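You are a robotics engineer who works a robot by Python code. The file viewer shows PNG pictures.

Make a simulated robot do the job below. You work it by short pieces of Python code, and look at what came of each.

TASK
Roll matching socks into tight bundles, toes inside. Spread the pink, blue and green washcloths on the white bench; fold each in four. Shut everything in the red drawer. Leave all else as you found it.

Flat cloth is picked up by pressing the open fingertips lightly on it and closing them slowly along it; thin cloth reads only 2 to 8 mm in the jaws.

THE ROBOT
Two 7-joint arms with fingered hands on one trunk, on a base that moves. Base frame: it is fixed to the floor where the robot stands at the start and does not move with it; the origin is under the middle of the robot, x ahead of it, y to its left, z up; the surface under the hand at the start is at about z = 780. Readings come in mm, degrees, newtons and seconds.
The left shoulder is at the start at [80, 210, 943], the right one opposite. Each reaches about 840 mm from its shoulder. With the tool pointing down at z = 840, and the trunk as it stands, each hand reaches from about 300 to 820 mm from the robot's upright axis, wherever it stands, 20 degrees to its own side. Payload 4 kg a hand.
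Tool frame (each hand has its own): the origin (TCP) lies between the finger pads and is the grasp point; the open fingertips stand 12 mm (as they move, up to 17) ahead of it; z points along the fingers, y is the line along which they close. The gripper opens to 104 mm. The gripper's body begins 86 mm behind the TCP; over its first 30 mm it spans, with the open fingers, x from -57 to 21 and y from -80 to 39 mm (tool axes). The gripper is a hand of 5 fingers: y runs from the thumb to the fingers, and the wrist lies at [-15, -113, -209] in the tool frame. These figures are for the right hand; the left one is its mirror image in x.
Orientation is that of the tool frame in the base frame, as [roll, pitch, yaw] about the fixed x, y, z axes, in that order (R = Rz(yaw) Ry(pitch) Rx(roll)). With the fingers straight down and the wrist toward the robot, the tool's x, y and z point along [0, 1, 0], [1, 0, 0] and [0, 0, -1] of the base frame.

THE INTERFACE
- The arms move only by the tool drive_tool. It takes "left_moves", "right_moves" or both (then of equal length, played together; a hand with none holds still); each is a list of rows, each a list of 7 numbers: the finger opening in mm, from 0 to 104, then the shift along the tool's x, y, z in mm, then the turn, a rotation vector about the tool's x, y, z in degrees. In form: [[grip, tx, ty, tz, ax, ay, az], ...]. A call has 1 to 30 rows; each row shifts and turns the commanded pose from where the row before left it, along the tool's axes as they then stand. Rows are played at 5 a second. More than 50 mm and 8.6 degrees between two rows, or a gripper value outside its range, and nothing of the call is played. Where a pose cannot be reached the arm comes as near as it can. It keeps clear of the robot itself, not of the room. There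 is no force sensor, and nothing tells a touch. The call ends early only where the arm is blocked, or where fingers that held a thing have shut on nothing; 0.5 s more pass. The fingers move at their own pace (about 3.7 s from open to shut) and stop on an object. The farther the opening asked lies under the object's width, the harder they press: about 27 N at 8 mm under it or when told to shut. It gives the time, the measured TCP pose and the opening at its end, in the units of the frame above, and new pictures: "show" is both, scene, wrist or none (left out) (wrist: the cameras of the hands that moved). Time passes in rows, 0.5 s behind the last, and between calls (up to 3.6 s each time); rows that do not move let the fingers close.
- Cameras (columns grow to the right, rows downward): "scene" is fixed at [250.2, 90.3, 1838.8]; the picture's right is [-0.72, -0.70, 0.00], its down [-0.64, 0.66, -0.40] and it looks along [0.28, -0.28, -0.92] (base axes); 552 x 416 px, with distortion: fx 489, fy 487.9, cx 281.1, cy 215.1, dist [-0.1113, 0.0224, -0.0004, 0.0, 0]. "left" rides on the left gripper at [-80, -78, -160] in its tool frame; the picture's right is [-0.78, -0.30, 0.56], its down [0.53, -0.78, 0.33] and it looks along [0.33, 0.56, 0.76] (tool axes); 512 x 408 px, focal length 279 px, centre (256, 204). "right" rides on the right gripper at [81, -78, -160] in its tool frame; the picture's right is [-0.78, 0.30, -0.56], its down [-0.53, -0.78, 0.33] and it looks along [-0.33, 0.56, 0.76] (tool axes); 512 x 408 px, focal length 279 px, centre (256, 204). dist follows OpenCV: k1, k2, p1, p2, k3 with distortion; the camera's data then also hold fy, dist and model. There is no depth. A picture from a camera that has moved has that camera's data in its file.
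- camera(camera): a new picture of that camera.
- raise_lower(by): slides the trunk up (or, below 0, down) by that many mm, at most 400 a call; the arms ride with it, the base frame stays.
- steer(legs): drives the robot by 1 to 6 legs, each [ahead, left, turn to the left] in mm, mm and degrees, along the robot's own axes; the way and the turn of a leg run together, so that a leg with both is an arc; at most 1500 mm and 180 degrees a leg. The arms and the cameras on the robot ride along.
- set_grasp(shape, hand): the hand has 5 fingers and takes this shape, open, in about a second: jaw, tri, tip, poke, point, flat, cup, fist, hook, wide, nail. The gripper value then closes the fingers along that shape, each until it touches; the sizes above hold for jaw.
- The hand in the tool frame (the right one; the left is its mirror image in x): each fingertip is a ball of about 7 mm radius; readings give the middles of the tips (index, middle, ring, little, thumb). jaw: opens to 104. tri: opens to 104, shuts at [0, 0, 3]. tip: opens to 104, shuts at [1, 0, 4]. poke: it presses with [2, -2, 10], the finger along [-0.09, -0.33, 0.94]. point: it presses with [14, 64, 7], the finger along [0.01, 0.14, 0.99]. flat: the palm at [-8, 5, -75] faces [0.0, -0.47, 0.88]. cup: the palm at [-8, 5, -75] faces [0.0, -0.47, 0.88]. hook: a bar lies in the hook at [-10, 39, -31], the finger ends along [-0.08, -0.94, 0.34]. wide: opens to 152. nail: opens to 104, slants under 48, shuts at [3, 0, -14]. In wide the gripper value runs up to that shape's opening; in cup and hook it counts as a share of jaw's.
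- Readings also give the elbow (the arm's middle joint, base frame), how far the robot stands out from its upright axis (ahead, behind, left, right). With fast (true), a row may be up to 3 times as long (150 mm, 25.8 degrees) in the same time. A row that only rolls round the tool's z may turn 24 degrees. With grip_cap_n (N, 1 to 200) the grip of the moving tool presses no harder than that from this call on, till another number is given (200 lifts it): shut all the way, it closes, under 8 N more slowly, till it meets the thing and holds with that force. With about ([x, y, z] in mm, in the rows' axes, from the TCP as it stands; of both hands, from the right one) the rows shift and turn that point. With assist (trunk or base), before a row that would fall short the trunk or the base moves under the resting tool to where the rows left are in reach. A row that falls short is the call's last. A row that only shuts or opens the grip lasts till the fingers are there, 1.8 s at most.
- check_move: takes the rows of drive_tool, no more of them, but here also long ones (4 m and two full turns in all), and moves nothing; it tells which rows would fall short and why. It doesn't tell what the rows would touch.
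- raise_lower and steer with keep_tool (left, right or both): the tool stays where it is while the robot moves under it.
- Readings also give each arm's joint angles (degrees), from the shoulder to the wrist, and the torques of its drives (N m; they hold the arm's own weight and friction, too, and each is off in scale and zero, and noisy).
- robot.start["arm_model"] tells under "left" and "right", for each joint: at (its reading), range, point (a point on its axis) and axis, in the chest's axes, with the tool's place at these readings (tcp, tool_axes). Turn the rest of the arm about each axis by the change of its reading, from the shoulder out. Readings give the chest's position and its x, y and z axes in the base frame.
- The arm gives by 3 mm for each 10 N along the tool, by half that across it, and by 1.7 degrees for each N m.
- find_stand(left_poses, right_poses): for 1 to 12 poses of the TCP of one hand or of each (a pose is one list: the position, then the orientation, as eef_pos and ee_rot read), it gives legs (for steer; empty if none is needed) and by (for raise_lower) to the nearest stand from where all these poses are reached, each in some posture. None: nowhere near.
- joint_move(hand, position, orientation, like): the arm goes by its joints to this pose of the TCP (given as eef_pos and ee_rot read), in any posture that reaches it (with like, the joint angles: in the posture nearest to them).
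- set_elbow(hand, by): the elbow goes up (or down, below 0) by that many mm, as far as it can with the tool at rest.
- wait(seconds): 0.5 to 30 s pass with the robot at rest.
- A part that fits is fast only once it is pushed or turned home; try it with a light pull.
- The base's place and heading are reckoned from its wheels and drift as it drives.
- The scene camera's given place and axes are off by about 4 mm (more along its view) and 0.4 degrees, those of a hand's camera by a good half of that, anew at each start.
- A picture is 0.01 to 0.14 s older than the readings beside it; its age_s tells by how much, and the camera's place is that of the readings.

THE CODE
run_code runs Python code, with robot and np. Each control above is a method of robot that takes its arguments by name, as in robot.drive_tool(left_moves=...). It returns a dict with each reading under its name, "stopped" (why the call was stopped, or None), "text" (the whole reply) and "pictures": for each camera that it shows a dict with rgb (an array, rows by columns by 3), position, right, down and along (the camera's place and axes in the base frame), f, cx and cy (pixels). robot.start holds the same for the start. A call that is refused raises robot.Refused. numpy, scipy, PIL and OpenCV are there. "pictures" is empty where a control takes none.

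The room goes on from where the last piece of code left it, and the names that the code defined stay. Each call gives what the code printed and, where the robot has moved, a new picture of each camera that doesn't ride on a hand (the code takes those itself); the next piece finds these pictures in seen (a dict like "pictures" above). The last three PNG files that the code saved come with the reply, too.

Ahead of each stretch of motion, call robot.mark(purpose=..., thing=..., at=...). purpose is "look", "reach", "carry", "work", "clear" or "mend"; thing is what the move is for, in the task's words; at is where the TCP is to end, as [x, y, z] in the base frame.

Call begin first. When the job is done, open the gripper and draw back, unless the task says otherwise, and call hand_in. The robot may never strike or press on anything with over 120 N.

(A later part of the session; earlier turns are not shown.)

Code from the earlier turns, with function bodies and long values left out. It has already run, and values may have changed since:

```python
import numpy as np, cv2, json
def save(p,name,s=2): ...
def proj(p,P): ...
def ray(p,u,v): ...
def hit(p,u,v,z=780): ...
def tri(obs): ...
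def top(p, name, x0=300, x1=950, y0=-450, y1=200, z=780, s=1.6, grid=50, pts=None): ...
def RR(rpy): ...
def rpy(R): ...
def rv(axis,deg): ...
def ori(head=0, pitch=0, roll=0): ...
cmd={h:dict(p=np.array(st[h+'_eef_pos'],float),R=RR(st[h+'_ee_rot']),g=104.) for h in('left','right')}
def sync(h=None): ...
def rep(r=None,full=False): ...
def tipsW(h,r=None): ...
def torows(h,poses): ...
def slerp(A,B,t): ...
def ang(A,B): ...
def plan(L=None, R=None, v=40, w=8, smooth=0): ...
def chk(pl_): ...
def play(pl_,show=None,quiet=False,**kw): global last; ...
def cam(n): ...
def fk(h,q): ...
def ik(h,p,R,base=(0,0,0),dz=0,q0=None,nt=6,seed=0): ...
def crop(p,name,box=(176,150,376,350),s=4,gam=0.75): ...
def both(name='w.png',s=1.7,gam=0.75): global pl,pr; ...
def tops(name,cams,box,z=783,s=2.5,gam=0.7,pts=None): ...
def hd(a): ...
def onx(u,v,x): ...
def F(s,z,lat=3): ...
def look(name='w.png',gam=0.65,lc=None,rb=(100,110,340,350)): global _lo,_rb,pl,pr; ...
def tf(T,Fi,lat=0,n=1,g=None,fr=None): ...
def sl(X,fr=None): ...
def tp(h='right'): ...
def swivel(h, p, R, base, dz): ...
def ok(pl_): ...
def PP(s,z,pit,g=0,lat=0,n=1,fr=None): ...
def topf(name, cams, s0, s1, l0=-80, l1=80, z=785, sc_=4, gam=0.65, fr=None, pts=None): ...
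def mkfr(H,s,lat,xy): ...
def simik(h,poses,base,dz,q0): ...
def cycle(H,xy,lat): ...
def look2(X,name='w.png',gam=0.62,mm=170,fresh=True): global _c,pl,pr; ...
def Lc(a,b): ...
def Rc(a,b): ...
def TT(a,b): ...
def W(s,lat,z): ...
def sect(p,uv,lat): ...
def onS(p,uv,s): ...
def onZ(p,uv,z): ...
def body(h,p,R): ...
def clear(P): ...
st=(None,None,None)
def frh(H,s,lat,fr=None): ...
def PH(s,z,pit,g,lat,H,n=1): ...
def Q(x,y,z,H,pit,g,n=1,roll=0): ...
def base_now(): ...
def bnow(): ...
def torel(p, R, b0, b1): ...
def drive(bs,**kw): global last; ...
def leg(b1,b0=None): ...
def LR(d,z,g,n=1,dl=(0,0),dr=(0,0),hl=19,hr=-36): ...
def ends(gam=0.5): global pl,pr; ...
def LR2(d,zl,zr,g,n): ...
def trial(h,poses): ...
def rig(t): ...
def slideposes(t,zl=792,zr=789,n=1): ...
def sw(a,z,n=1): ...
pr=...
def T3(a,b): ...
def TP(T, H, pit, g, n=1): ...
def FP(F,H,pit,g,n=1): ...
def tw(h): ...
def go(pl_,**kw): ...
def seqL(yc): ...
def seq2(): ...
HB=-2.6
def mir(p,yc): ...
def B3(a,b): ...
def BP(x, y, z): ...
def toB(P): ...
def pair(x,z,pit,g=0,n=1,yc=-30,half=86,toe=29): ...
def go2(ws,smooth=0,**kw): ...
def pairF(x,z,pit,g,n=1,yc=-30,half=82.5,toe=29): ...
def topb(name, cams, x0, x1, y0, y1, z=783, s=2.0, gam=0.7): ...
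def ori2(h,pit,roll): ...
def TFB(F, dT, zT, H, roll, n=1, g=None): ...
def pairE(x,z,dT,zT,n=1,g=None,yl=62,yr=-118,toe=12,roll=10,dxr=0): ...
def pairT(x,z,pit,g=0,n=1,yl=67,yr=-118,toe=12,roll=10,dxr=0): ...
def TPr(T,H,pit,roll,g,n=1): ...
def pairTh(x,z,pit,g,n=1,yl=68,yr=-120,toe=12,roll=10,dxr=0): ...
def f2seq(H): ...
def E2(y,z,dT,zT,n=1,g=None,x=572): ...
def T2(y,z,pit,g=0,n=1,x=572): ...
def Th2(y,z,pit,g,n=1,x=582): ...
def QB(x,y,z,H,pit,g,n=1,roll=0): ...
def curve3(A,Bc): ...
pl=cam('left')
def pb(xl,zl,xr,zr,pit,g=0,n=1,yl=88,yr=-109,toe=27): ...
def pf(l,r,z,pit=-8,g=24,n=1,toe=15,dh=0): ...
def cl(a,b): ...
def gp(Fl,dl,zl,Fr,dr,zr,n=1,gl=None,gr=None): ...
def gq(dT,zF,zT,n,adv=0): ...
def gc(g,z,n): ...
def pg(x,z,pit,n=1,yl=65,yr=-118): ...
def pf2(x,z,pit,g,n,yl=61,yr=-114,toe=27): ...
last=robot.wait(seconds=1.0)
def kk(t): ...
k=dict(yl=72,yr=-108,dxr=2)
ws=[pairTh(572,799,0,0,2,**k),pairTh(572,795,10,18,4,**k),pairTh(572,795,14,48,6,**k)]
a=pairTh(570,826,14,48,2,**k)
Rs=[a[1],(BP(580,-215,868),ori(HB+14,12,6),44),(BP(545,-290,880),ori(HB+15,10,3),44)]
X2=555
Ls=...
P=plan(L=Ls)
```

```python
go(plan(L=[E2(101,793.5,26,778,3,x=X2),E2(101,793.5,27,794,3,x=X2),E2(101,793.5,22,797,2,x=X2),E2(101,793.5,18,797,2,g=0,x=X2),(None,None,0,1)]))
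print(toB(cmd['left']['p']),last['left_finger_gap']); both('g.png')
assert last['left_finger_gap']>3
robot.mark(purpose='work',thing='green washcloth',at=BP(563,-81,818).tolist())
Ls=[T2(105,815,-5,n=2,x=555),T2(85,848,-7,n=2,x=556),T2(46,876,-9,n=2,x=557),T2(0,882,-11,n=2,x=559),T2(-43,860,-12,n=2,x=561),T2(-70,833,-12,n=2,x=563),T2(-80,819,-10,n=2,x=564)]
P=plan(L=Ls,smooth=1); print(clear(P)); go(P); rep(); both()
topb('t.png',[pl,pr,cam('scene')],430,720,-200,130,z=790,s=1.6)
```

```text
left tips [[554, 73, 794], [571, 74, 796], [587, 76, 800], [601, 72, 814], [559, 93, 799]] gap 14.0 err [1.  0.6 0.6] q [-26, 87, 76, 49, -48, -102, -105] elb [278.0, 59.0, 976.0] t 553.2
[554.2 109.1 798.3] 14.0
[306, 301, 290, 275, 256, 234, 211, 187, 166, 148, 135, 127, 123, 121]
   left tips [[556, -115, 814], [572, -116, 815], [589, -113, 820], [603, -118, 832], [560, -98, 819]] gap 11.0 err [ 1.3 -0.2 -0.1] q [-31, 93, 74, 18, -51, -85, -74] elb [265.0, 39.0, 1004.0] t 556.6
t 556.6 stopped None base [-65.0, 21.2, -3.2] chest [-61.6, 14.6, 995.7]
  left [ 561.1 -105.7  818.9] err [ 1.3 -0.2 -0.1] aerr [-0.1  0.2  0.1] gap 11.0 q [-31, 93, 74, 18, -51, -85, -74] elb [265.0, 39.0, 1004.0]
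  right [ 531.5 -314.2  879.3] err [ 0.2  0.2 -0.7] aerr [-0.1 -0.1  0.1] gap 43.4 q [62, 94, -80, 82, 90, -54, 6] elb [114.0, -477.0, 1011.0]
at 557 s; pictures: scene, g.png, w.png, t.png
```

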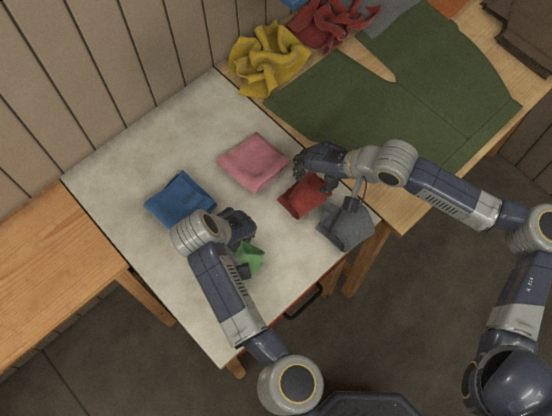

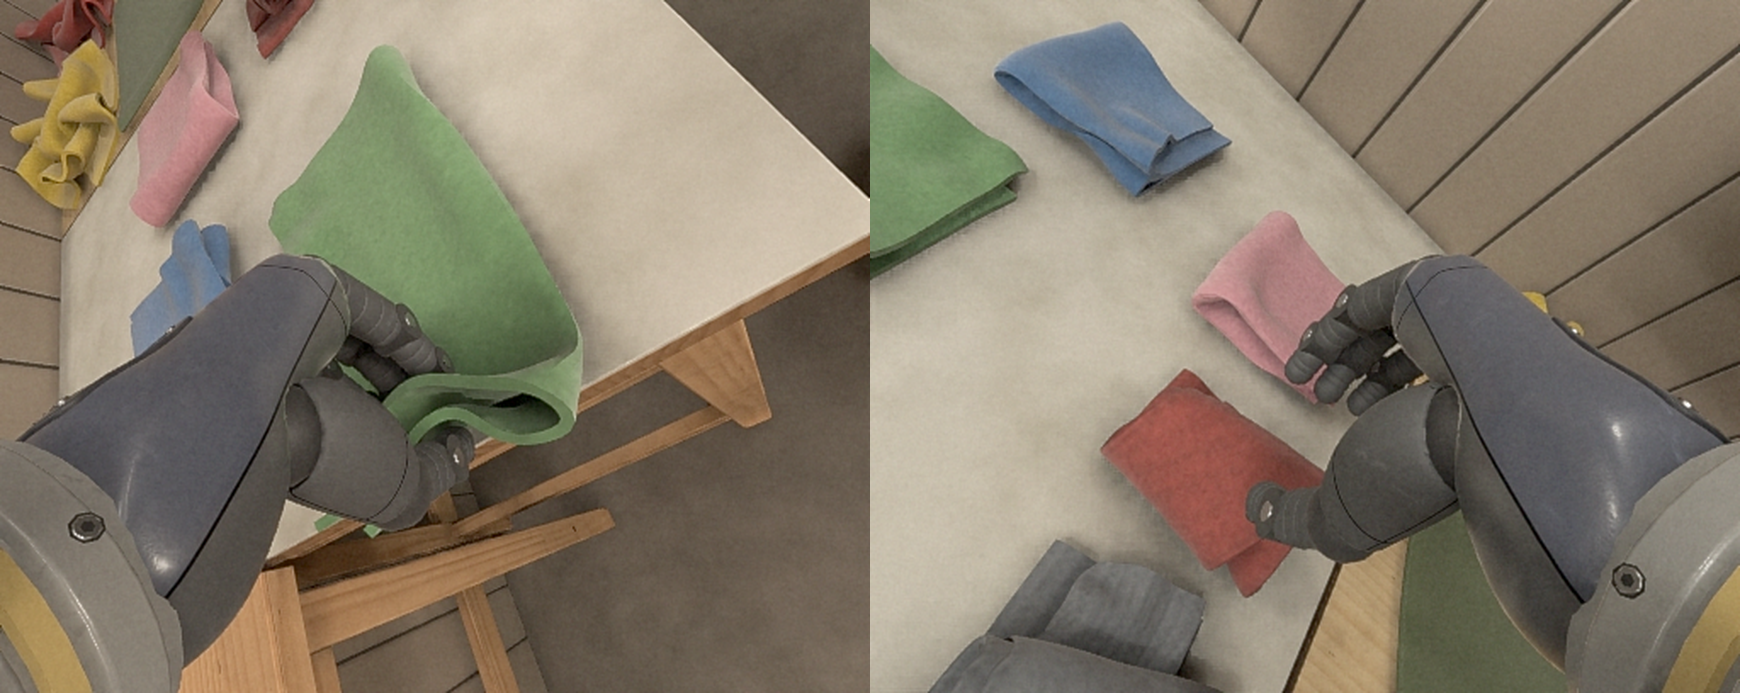

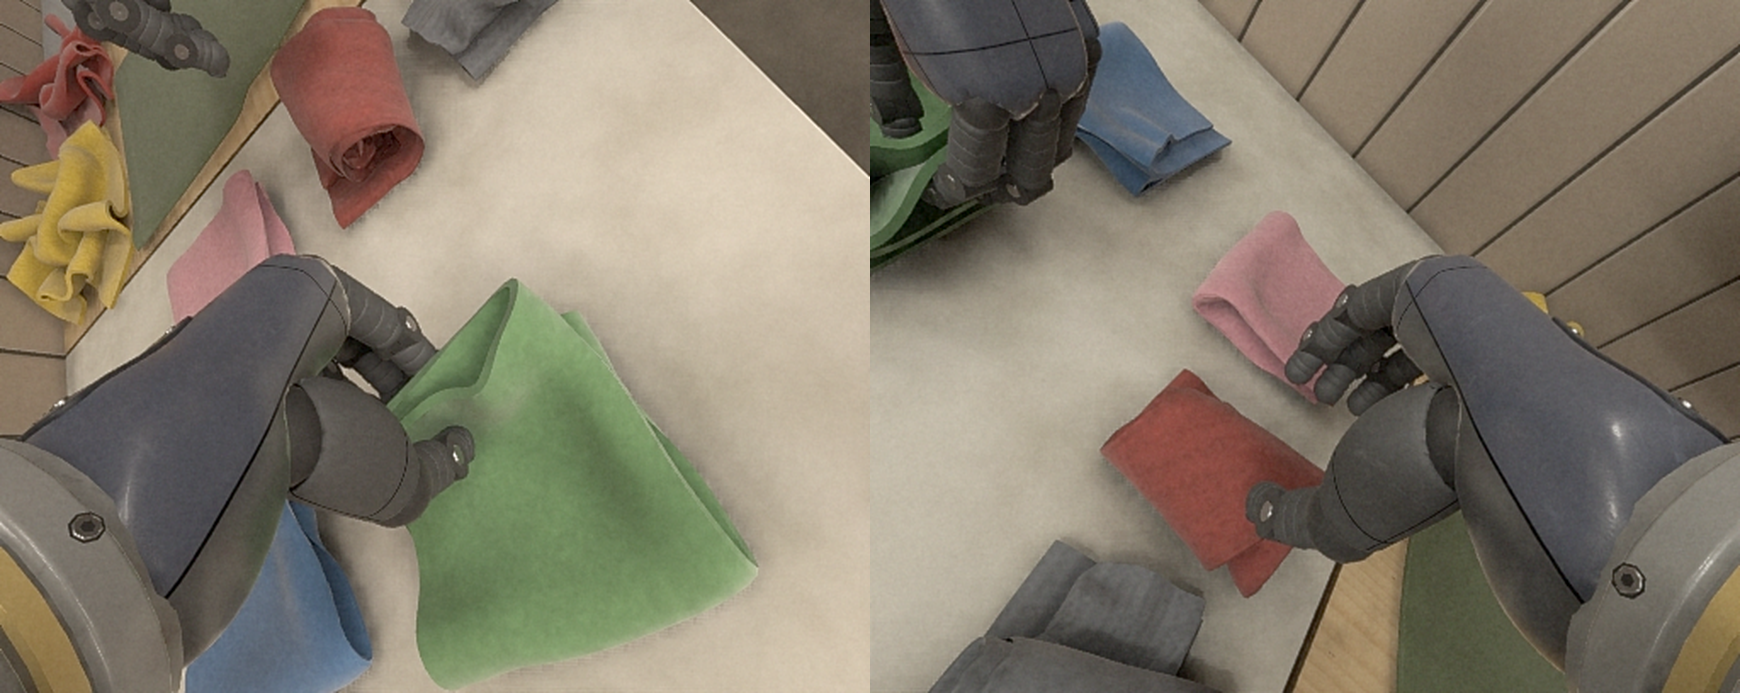

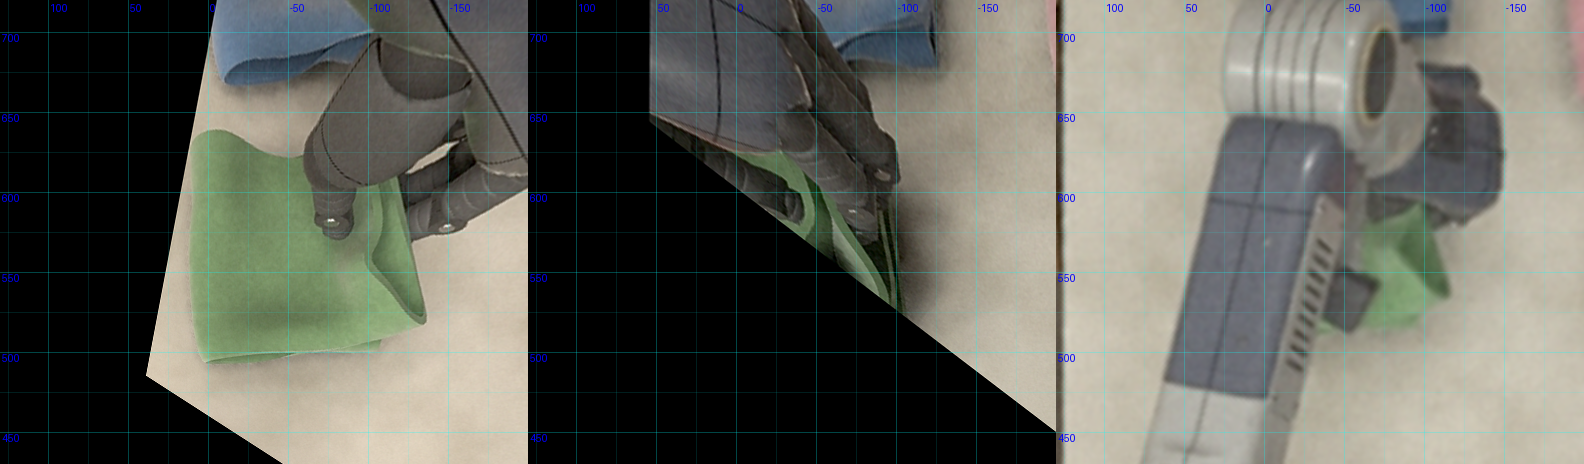

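```python
robot.mark(purpose='clear',thing='green washcloth',at=BP(564,-85,845).tolist())
Ls=[Th2(-60,808,2,0,3,x=564),Th2(-59,802,12,24,4,x=564),Th2(-59,802,15,48,5,x=564),Th2(-55,838,14,48,2,x=564)]
P=plan(L=Ls); print(clear(P)); go(P); rep(); both()
topb('t.png',[pl,pr,cam('scene')],430,720,-200,130,z=795,s=1.6)
```

```text
[128, 134, 141, 141, 140, 140, 139, 137, 135, 133, 132, 130, 126, 124]
   left tips [[556, -142, 851], [573, -141, 853], [590, -140, 858], [604, -139, 870], [561, -79, 837]] gap 48.6 err [ 0.6  0.4 -0.5] q [-34, 92, 86, 38, -38, -89, -90] elb [255.0, 27.0, 1005.0] t 559.8
t 559.8 stopped None base [-65.0, 21.2, -3.2] chest [-61.7, 14.7, 994.2]
  left [ 561.5 -110.   847.8] err [ 0.6  0.4 -0.5] aerr [ 0.2 -0.   0. ] gap 48.6 q [-34, 92, 86, 38, -38, -89, -90] elb [255.0, 27.0, 1005.0]
  right [ 531.5 -314.3  879.3] err [ 0.2  0.1 -0.7] aerr [-0.1 -0.1  0.1] gap 43.4 q [62, 94, -79, 82, 90, -54, 6] elb [114.0, -477.0, 1010.0]
at 560 s; pictures: scene, w.png, t.png
```

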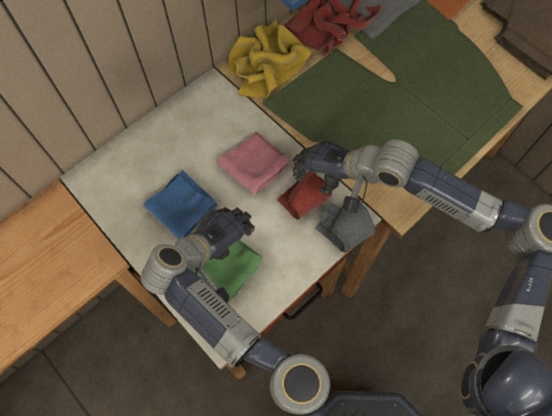

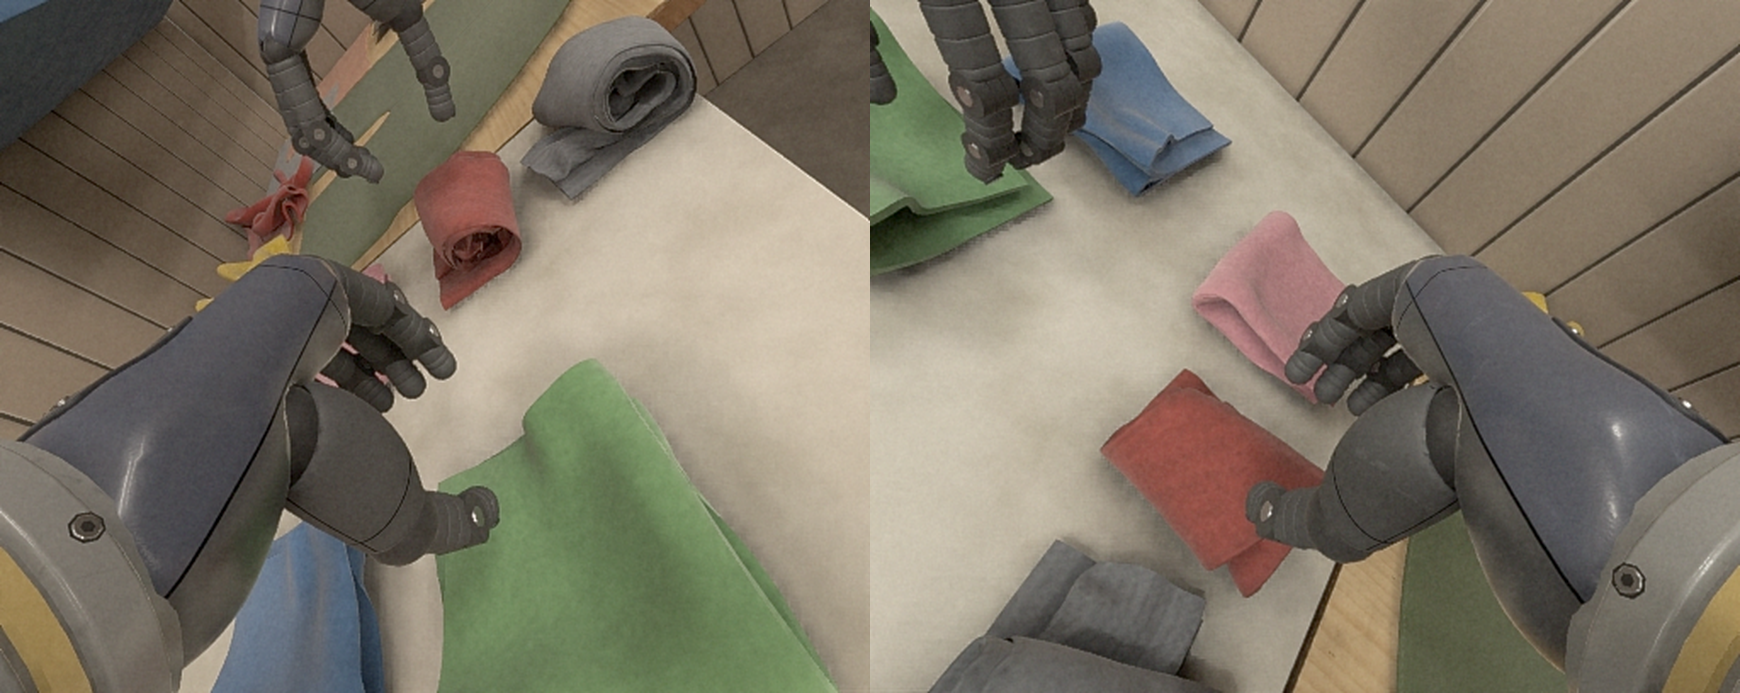

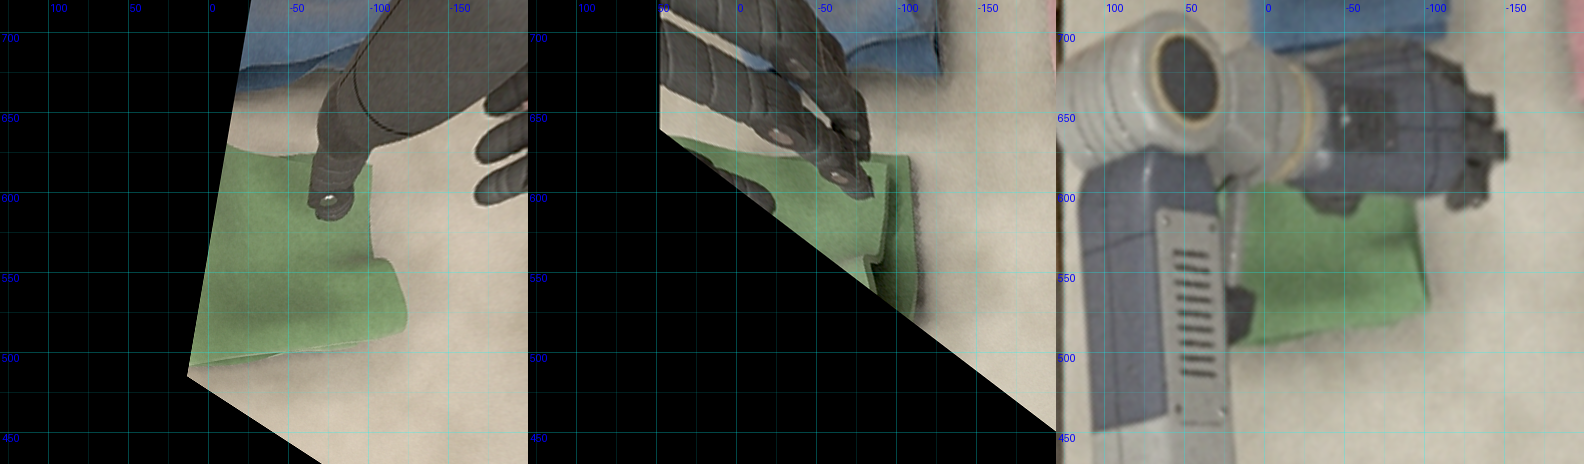

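```python
robot.mark(purpose='reach',thing='green washcloth',at=BP(517,-42,835).tolist())
Ls=[(BP(540,-55,860),ori(HB-48,6,1),48),TFB(BP(546,-44,832),62,834,HB-6,-3)]
P=plan(L=Ls,smooth=1); print(clear(P)); assert min(clear(P))>8
go(P); rep(); both()
topb('t.png',[pl,cam('scene')],380,860,-390,130,z=798,s=1.6)
```

```text
[131, 138, 146, 154, 158, 146, 135, 123, 113, 104, 97]
   left tips [[544, -74, 833], [547, -58, 832], [550, -40, 835], [554, -25, 845], [483, -59, 833]] gap 47.5 err [0.8 0.6 0.3] q [-66, 87, 75, 75, -71, -68, -13] elb [116.0, -64.0, 973.0] t 562.4
t 562.4 stopped None base [-65.0, 21.2, -3.2] chest [-62.2, 14.4, 994.9]
  left [514.1 -63.4 836.5] err [0.8 0.6 0.3] aerr [-0.2 -0.4  0.1] gap 47.5 q [-66, 87, 75, 75, -71, -68, -13] elb [116.0, -64.0, 973.0]
  right [ 531.4 -314.1  880. ] err [0.1 0.3 0. ] aerr [-0.1  0.  -0. ] gap 43.4 q [62, 94, -80, 82, 91, -53, 6] elb [114.0, -477.0, 1014.0]
at 562 s; pictures: scene, w.png, t.png
```

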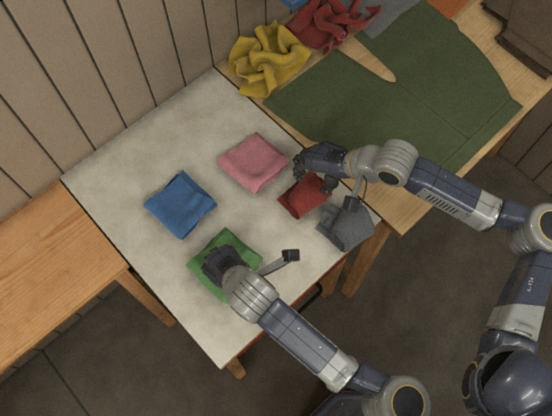

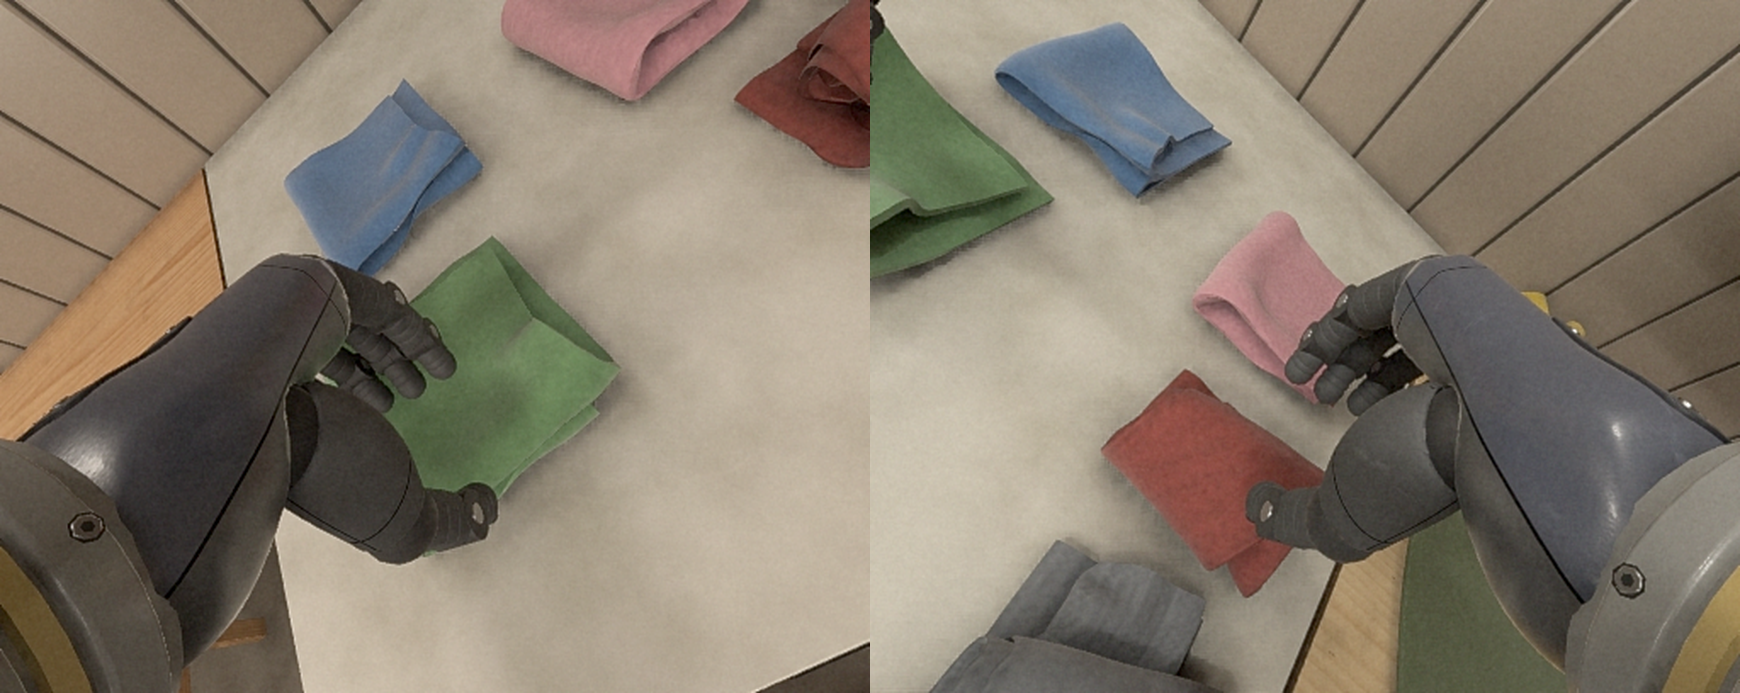

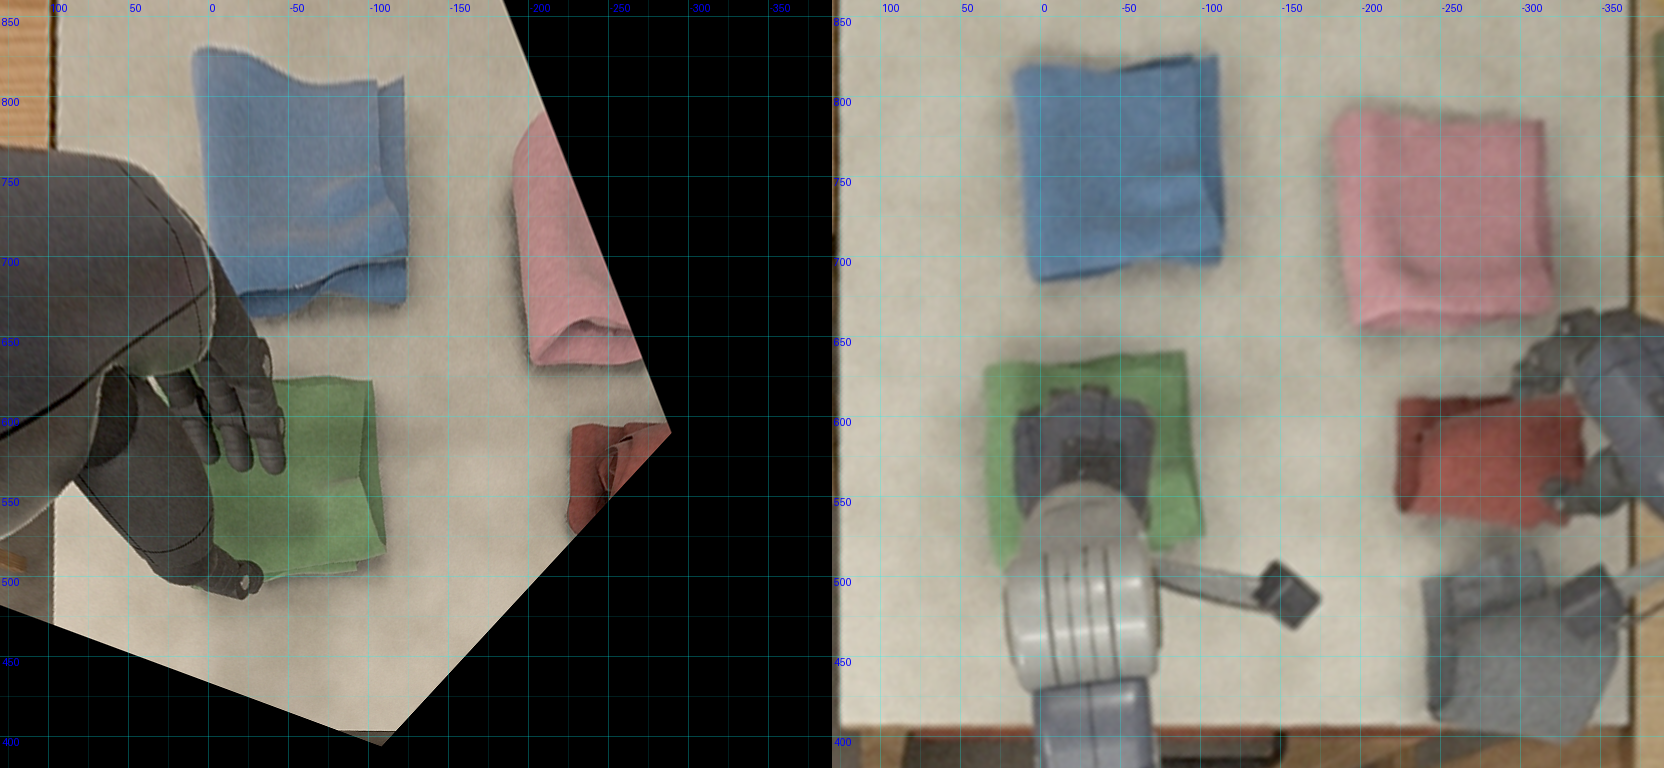

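```python
def EL(x,y,z,dT,zT,n=1,g=None,H=HB-12,ro=-3): return TFB(BP(x,y,z),dT,zT,H,ro,n,g)
robot.mark(purpose='reach',thing='green washcloth',at=BP(404,-30,783).tolist())
Ls=[EL(545,-44,812,62,815,1,H=HB-6),EL(545,-44,800,62,808,2,H=HB-6),EL(450,-37,800,62,802,6),EL(420,-35,800,62,778,3),EL(420,-35,800,50,762,2),EL(420,-35,800,32,762,3)]
P=plan(L=Ls); print(clear(P)); go(P); rep(); both()
topb('t.png',[cam('scene')],340,860,-390,130,z=798,s=1.4)
print([np.round(toB(t)) for t in tipsW('left')])
```

```text
[101, 101, 102, 104, 109, 115, 124, 135, 147, 171, 197, 225, 233, 239, 242, 243, 244, 245]
   left tips [[417, -59, 801], [423, -42, 801], [424, -25, 801], [419, -9, 810], [388, -45, 763]] gap 37.0 err [0.6 1.2 0.3] q [-90, -3, 41, 114, -59, -42, 56] elb [14.0, 252.0, 697.0] t 567.7
t 567.7 stopped None base [-65.0, 21.2, -3.2] chest [-63.0, 15.4, 996.1]
  left [401.  -48.  783.7] err [0.6 1.2 0.3] aerr [-0.   0.   0.1] gap 37.0 q [-90, -3, 41, 114, -59, -42, 56] elb [14.0, 252.0, 697.0]
  right [ 531.3 -313.9  880.1] err [0.  0.5 0.1] aerr [-0.1  0.  -0. ] gap 43.4 q [62, 94, -80, 81, 91, -53, 6] elb [115.0, -477.0, 1014.0]
[array([419., -40., 801.]), array([425., -23., 801.]), array([424.,  -6., 801.]), array([419.,  10., 810.]), array([390., -27., 763.])]
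at 568 s; pictures: scene, w.png, t.png
```

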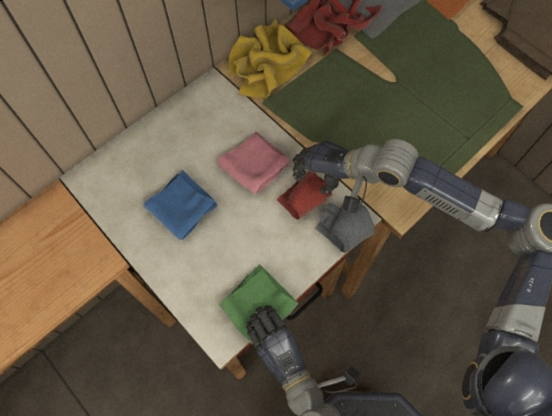

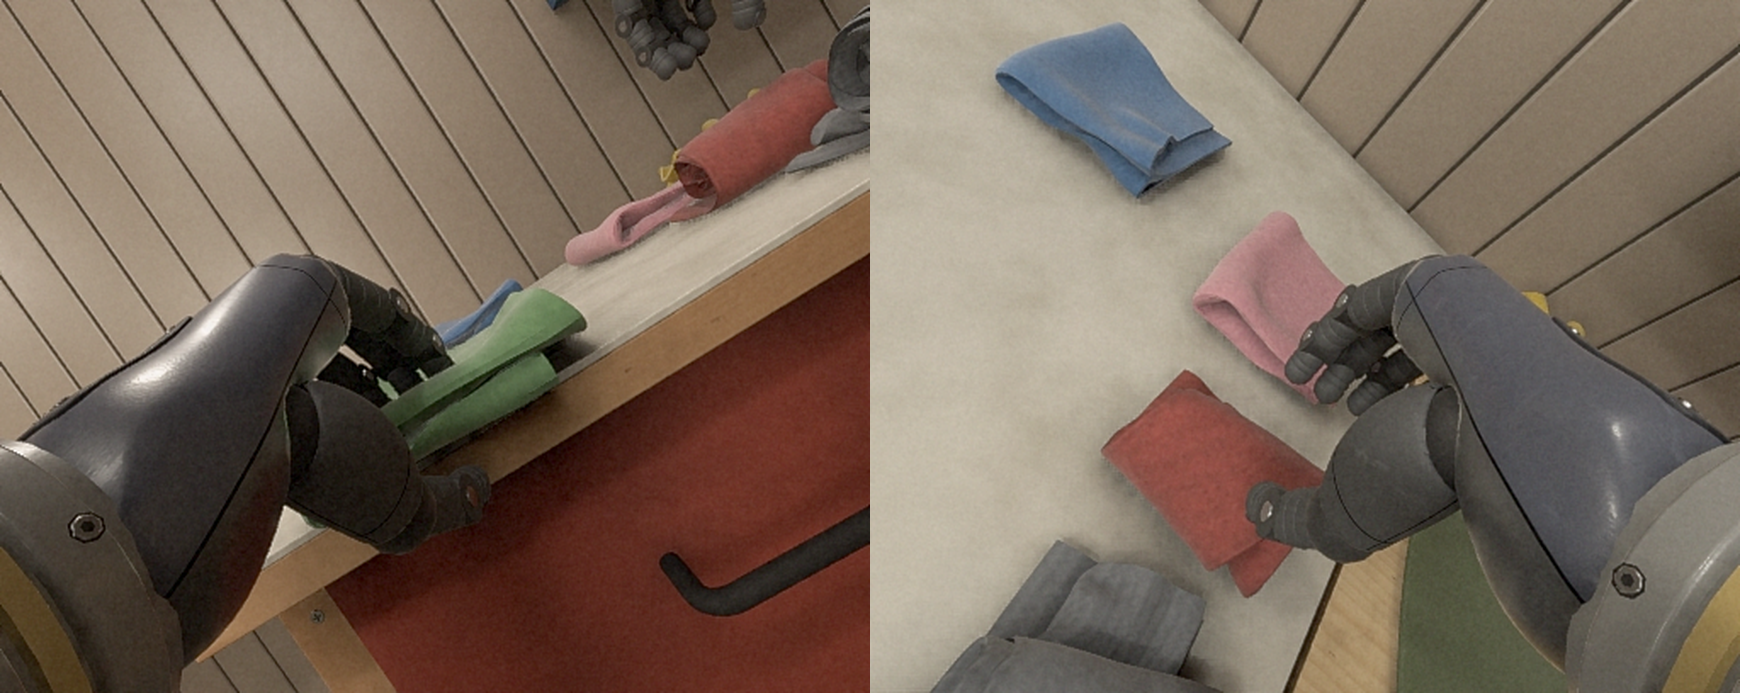

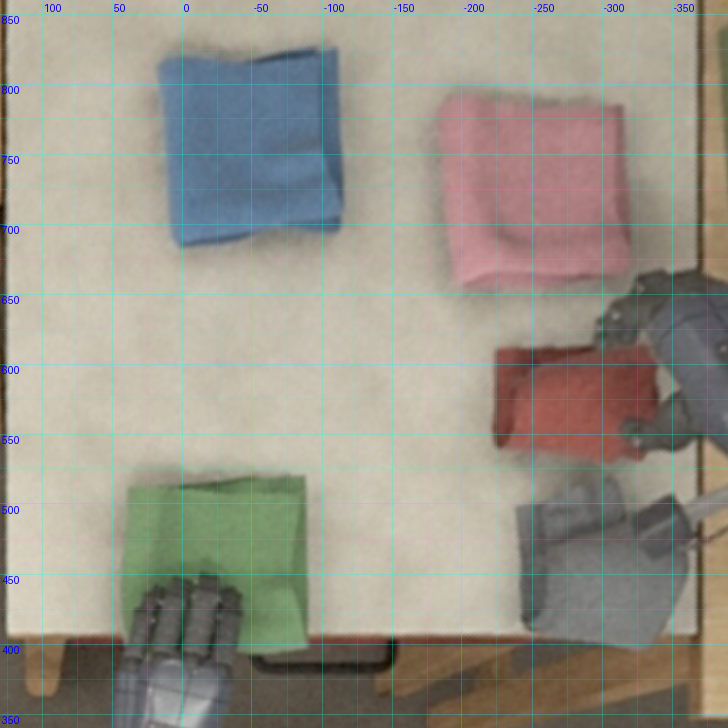

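```python
Ls=[EL(411,-35,800,22.5,769,3),EL(411,-35,800,22.5,778,3)]
P=plan(L=Ls); go(P); both('g.png')
print([np.round(toB(t)) for t in tipsW('left')])
```

```text
left tips [[409, -59, 803], [417, -43, 803], [416, -26, 803], [412, -9, 810], [388, -47, 779]] gap 25.2 err [0.6 0.6 0.1] q [-88, 1, 41, 116, -49, -46, 44] elb [13.0, 230.0, 696.0] t 569.5
[array([411., -40., 803.]), array([419., -24., 803.]), array([416.,  -7., 803.]), array([412.,  10., 810.]), array([390., -29., 779.])]
at 569 s; pictures: scene, g.png
```

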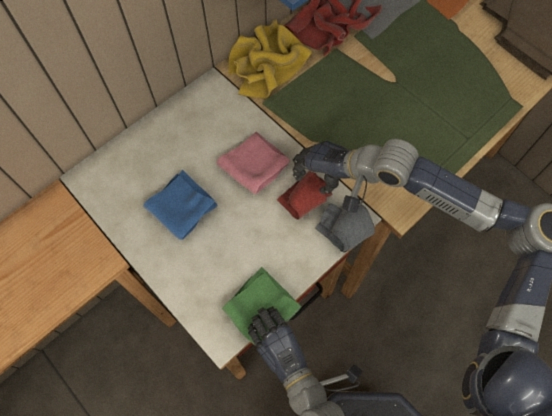

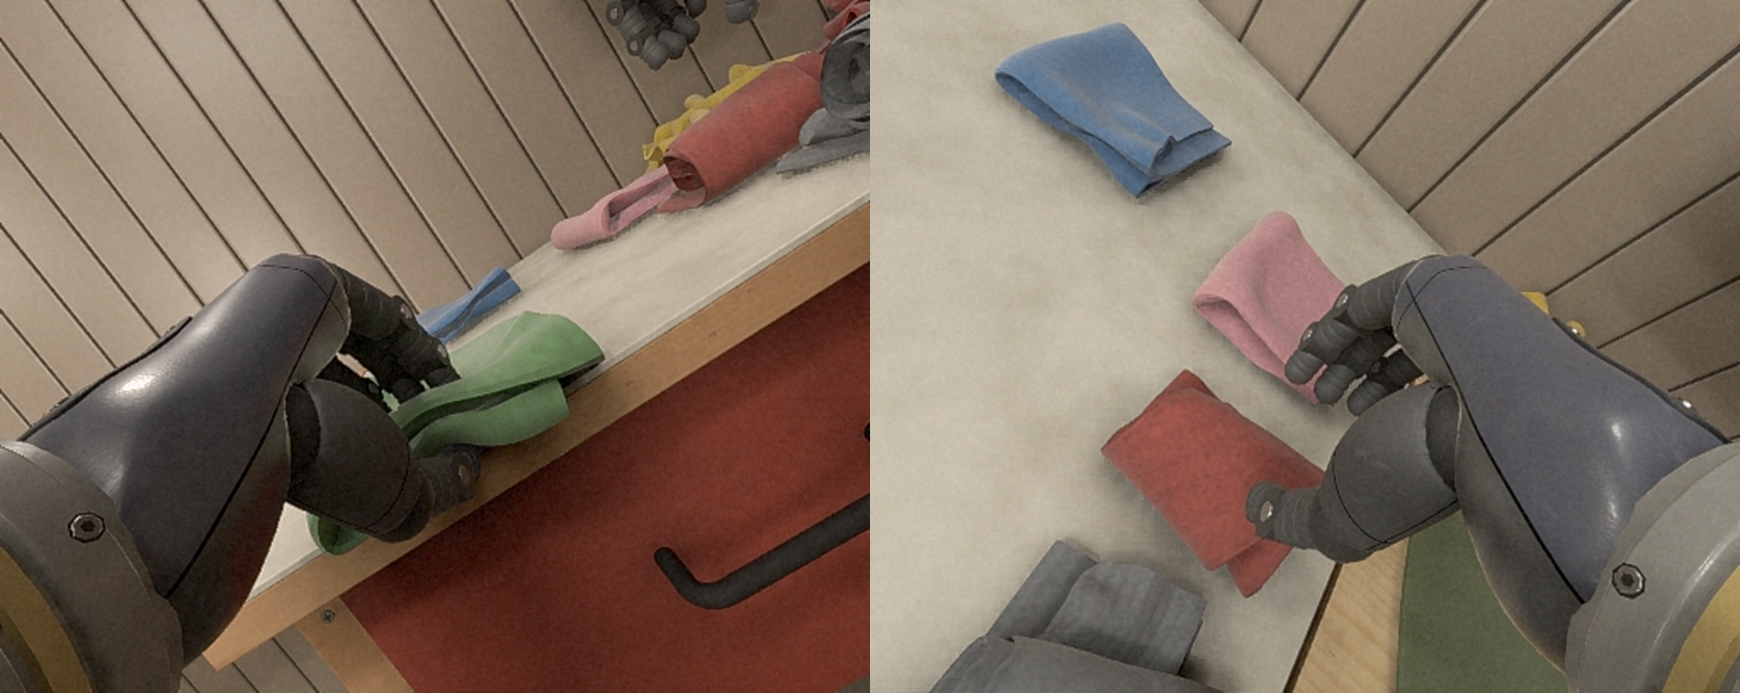

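```python
print(toB(cmd['left']['p']))
c=toB(cmd['left']['p'])
go(plan(L=[(BP(c[0]+1,c[1],796),ori(HB-12,42,-3),0,4),(None,None,0,2)]))
print(last['left_finger_gap'])
robot.mark(purpose='carry',thing='green washcloth',at=BP(440,110,915).tolist())
Ls=[(BP(403,c[1],815),ori(HB-12,42,-3),0,2),(BP(420,c[1]+15,870),ori(HB-13,42,-2),0,3),(BP(440,110,915),ori(HB-15,42,0),0,4)]
P=plan(L=Ls,smooth=1); go(P); rep(full=True); both()
```

```text
[398.1 -32.1 791.6]
   left tips [[408, -59, 804], [415, -44, 804], [415, -26, 804], [412, -8, 813], [389, -48, 786]] gap 19.0 err [0.2 0.4 0. ] q [-86, 6, 42, 118, -41, -51, 33] elb [13.0, 203.0, 696.0] t 570.9
19.0
   left tips [[456, 81, 921], [461, 97, 922], [460, 116, 920], [459, 131, 931], [438, 92, 907]] gap 12.1 err [ 0.3  0.7 -0.1] q [-51, 33, 46, 131, 1, -77, -24] elb [104.0, 91.0, 736.0] t 573.1
t 573.1 stopped None base [-65.0, 21.2, -3.2] chest [-62.3, 15.2, 995.7]
  left [444.8  90.6 914.9] err [ 0.3  0.7 -0.1] aerr [ 0.  -0.2 -0.3] gap 12.1 q [-51, 33, 46, 131, 1, -77, -24] elb [104.0, 91.0, 736.0]
    tips [[-5.7, 14.0, 4.5], [11.1, 14.5, 4.2], [28.7, 8.5, 0.5], [42.8, 11.6, -11.7], [-0.8, -10.2, 1.7]] tau [-0.74, 7.22, -2.17, 3.9, 0.45, 1.3, 0.04]
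  right [ 531.5 -314.   880. ] err [0.2 0.4 0. ] aerr [-0.1  0.  -0. ] gap 43.4 q [62, 94, -80, 82, 91, -53, 6] elb [114.0, -477.0, 1014.0]
    tips [[5.7, 29.0, 3.6], [-11.3, 29.8, 3.8], [-28.3, 30.4, 0.1], [-44.1, 32.2, -12.1], [-0.9, -30.5, 2.5]] tau [0.58, 12.28, 7.61, 0.13, -0.04, 0.69, 0.07]
at 573 s; pictures: scene, w.png
```

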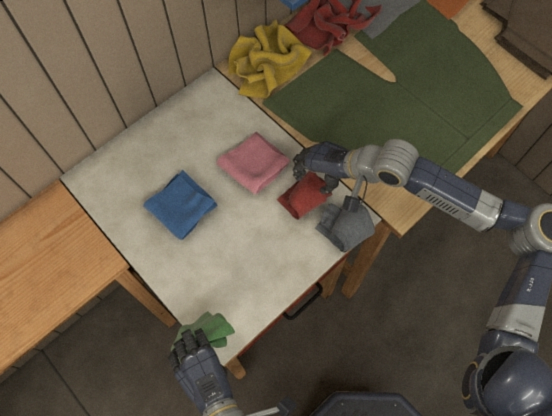

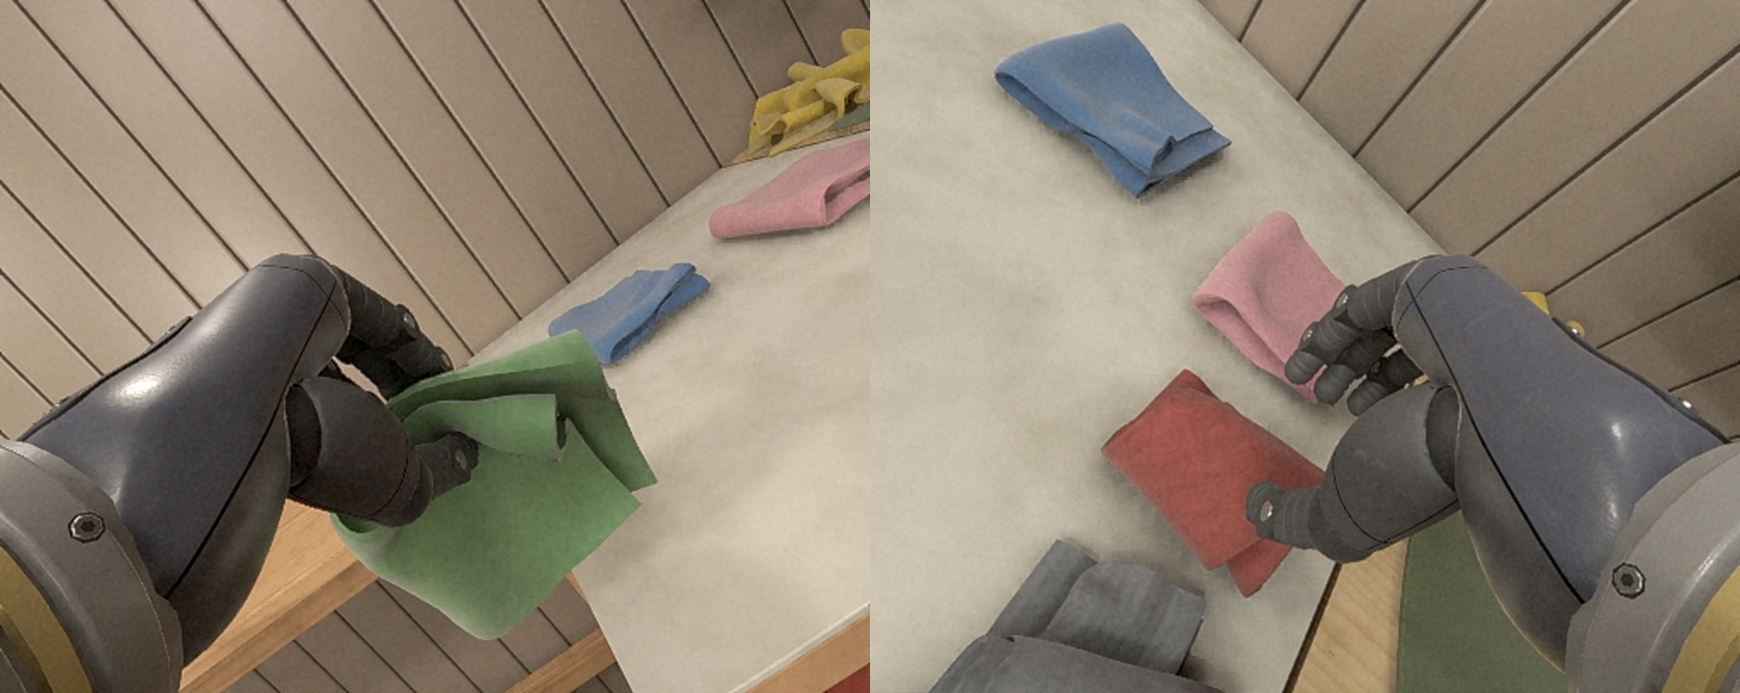

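```python
robot.mark(purpose='reach',thing='blue washcloth',at=BP(708,-57,803).tolist())
Ls=[(BP(445,150,915),ori(HB-16,42,0),0),(BP(450,185,915),ori(HB-17,42,0),0),st]
Rs=[QB(640,-150,868,HB+15,7,30),QB(706,-60,825,HB+15,6,22),QB(708,-57,803.5,HB+15,5,22,3)]
P=plan(L=Ls,R=Rs); print(clear(P)); go(P)
robot.mark(purpose='carry',thing='blue washcloth',at=BP(500,0,803).tolist())
P=plan(R=[QB(500,0,803,HB+13,4,22,9)]); print(clear(P)); assert min(clear(P))>15
go(P); rep(); both()
topb('t.png',[pr,cam('scene')],340,860,-390,130,z=798,s=1.4)
```

```text
[295, 274, 254, 235, 219, 206, 197, 192, 192, 192, 192]
   left tips [[468, 155, 919], [474, 171, 919], [474, 190, 918], [473, 206, 930], [453, 167, 906]] gap 10.6 err [ 1.   0.8 -1.2] q [-33, 38, 51, 128, 19, -88, -36] elb [158.0, 108.0, 748.0] t 576.8
   right tips [[722, -79, 803], [726, -96, 803], [730, -111, 806], [734, -125, 819], [686, -93, 800]] gap 23.4 err [0.5 0.7 1.3] q [3, 91, -88, 26, 81, -49, 10] elb [300.0, -250.0, 996.0] t 576.8
[174, 157, 140, 126, 114, 104, 97, 93, 92]
   right tips [[512, -14, 802], [519, -30, 802], [519, -47, 805], [522, -61, 817], [492, -22, 803]] gap 20.6 err [0.6 0.7 0.8] q [21, 99, -97, 90, 61, -62, 67] elb [266.0, -337.0, 1045.0] t 579.2
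t 579.2 stopped None base [-65.0, 21.2, -3.2] chest [-62.2, 16.1, 995.9]
  left [459.2 165.4 914.1] err [ 1.3  1.  -0.9] aerr [-0.2 -0.2 -0.1] gap 10.6 q [-34, 38, 52, 128, 19, -88, -36] elb [156.0, 106.0, 751.0]
  right [500.1 -22.  803.8] err [0.6 0.7 0.8] aerr [-0.2 -0.2 -0.1] gap 20.6 q [21, 99, -97, 90, 61, -62, 67] elb [266.0, -337.0, 1045.0]
at 580 s; pictures: scene, w.png, t.png
```

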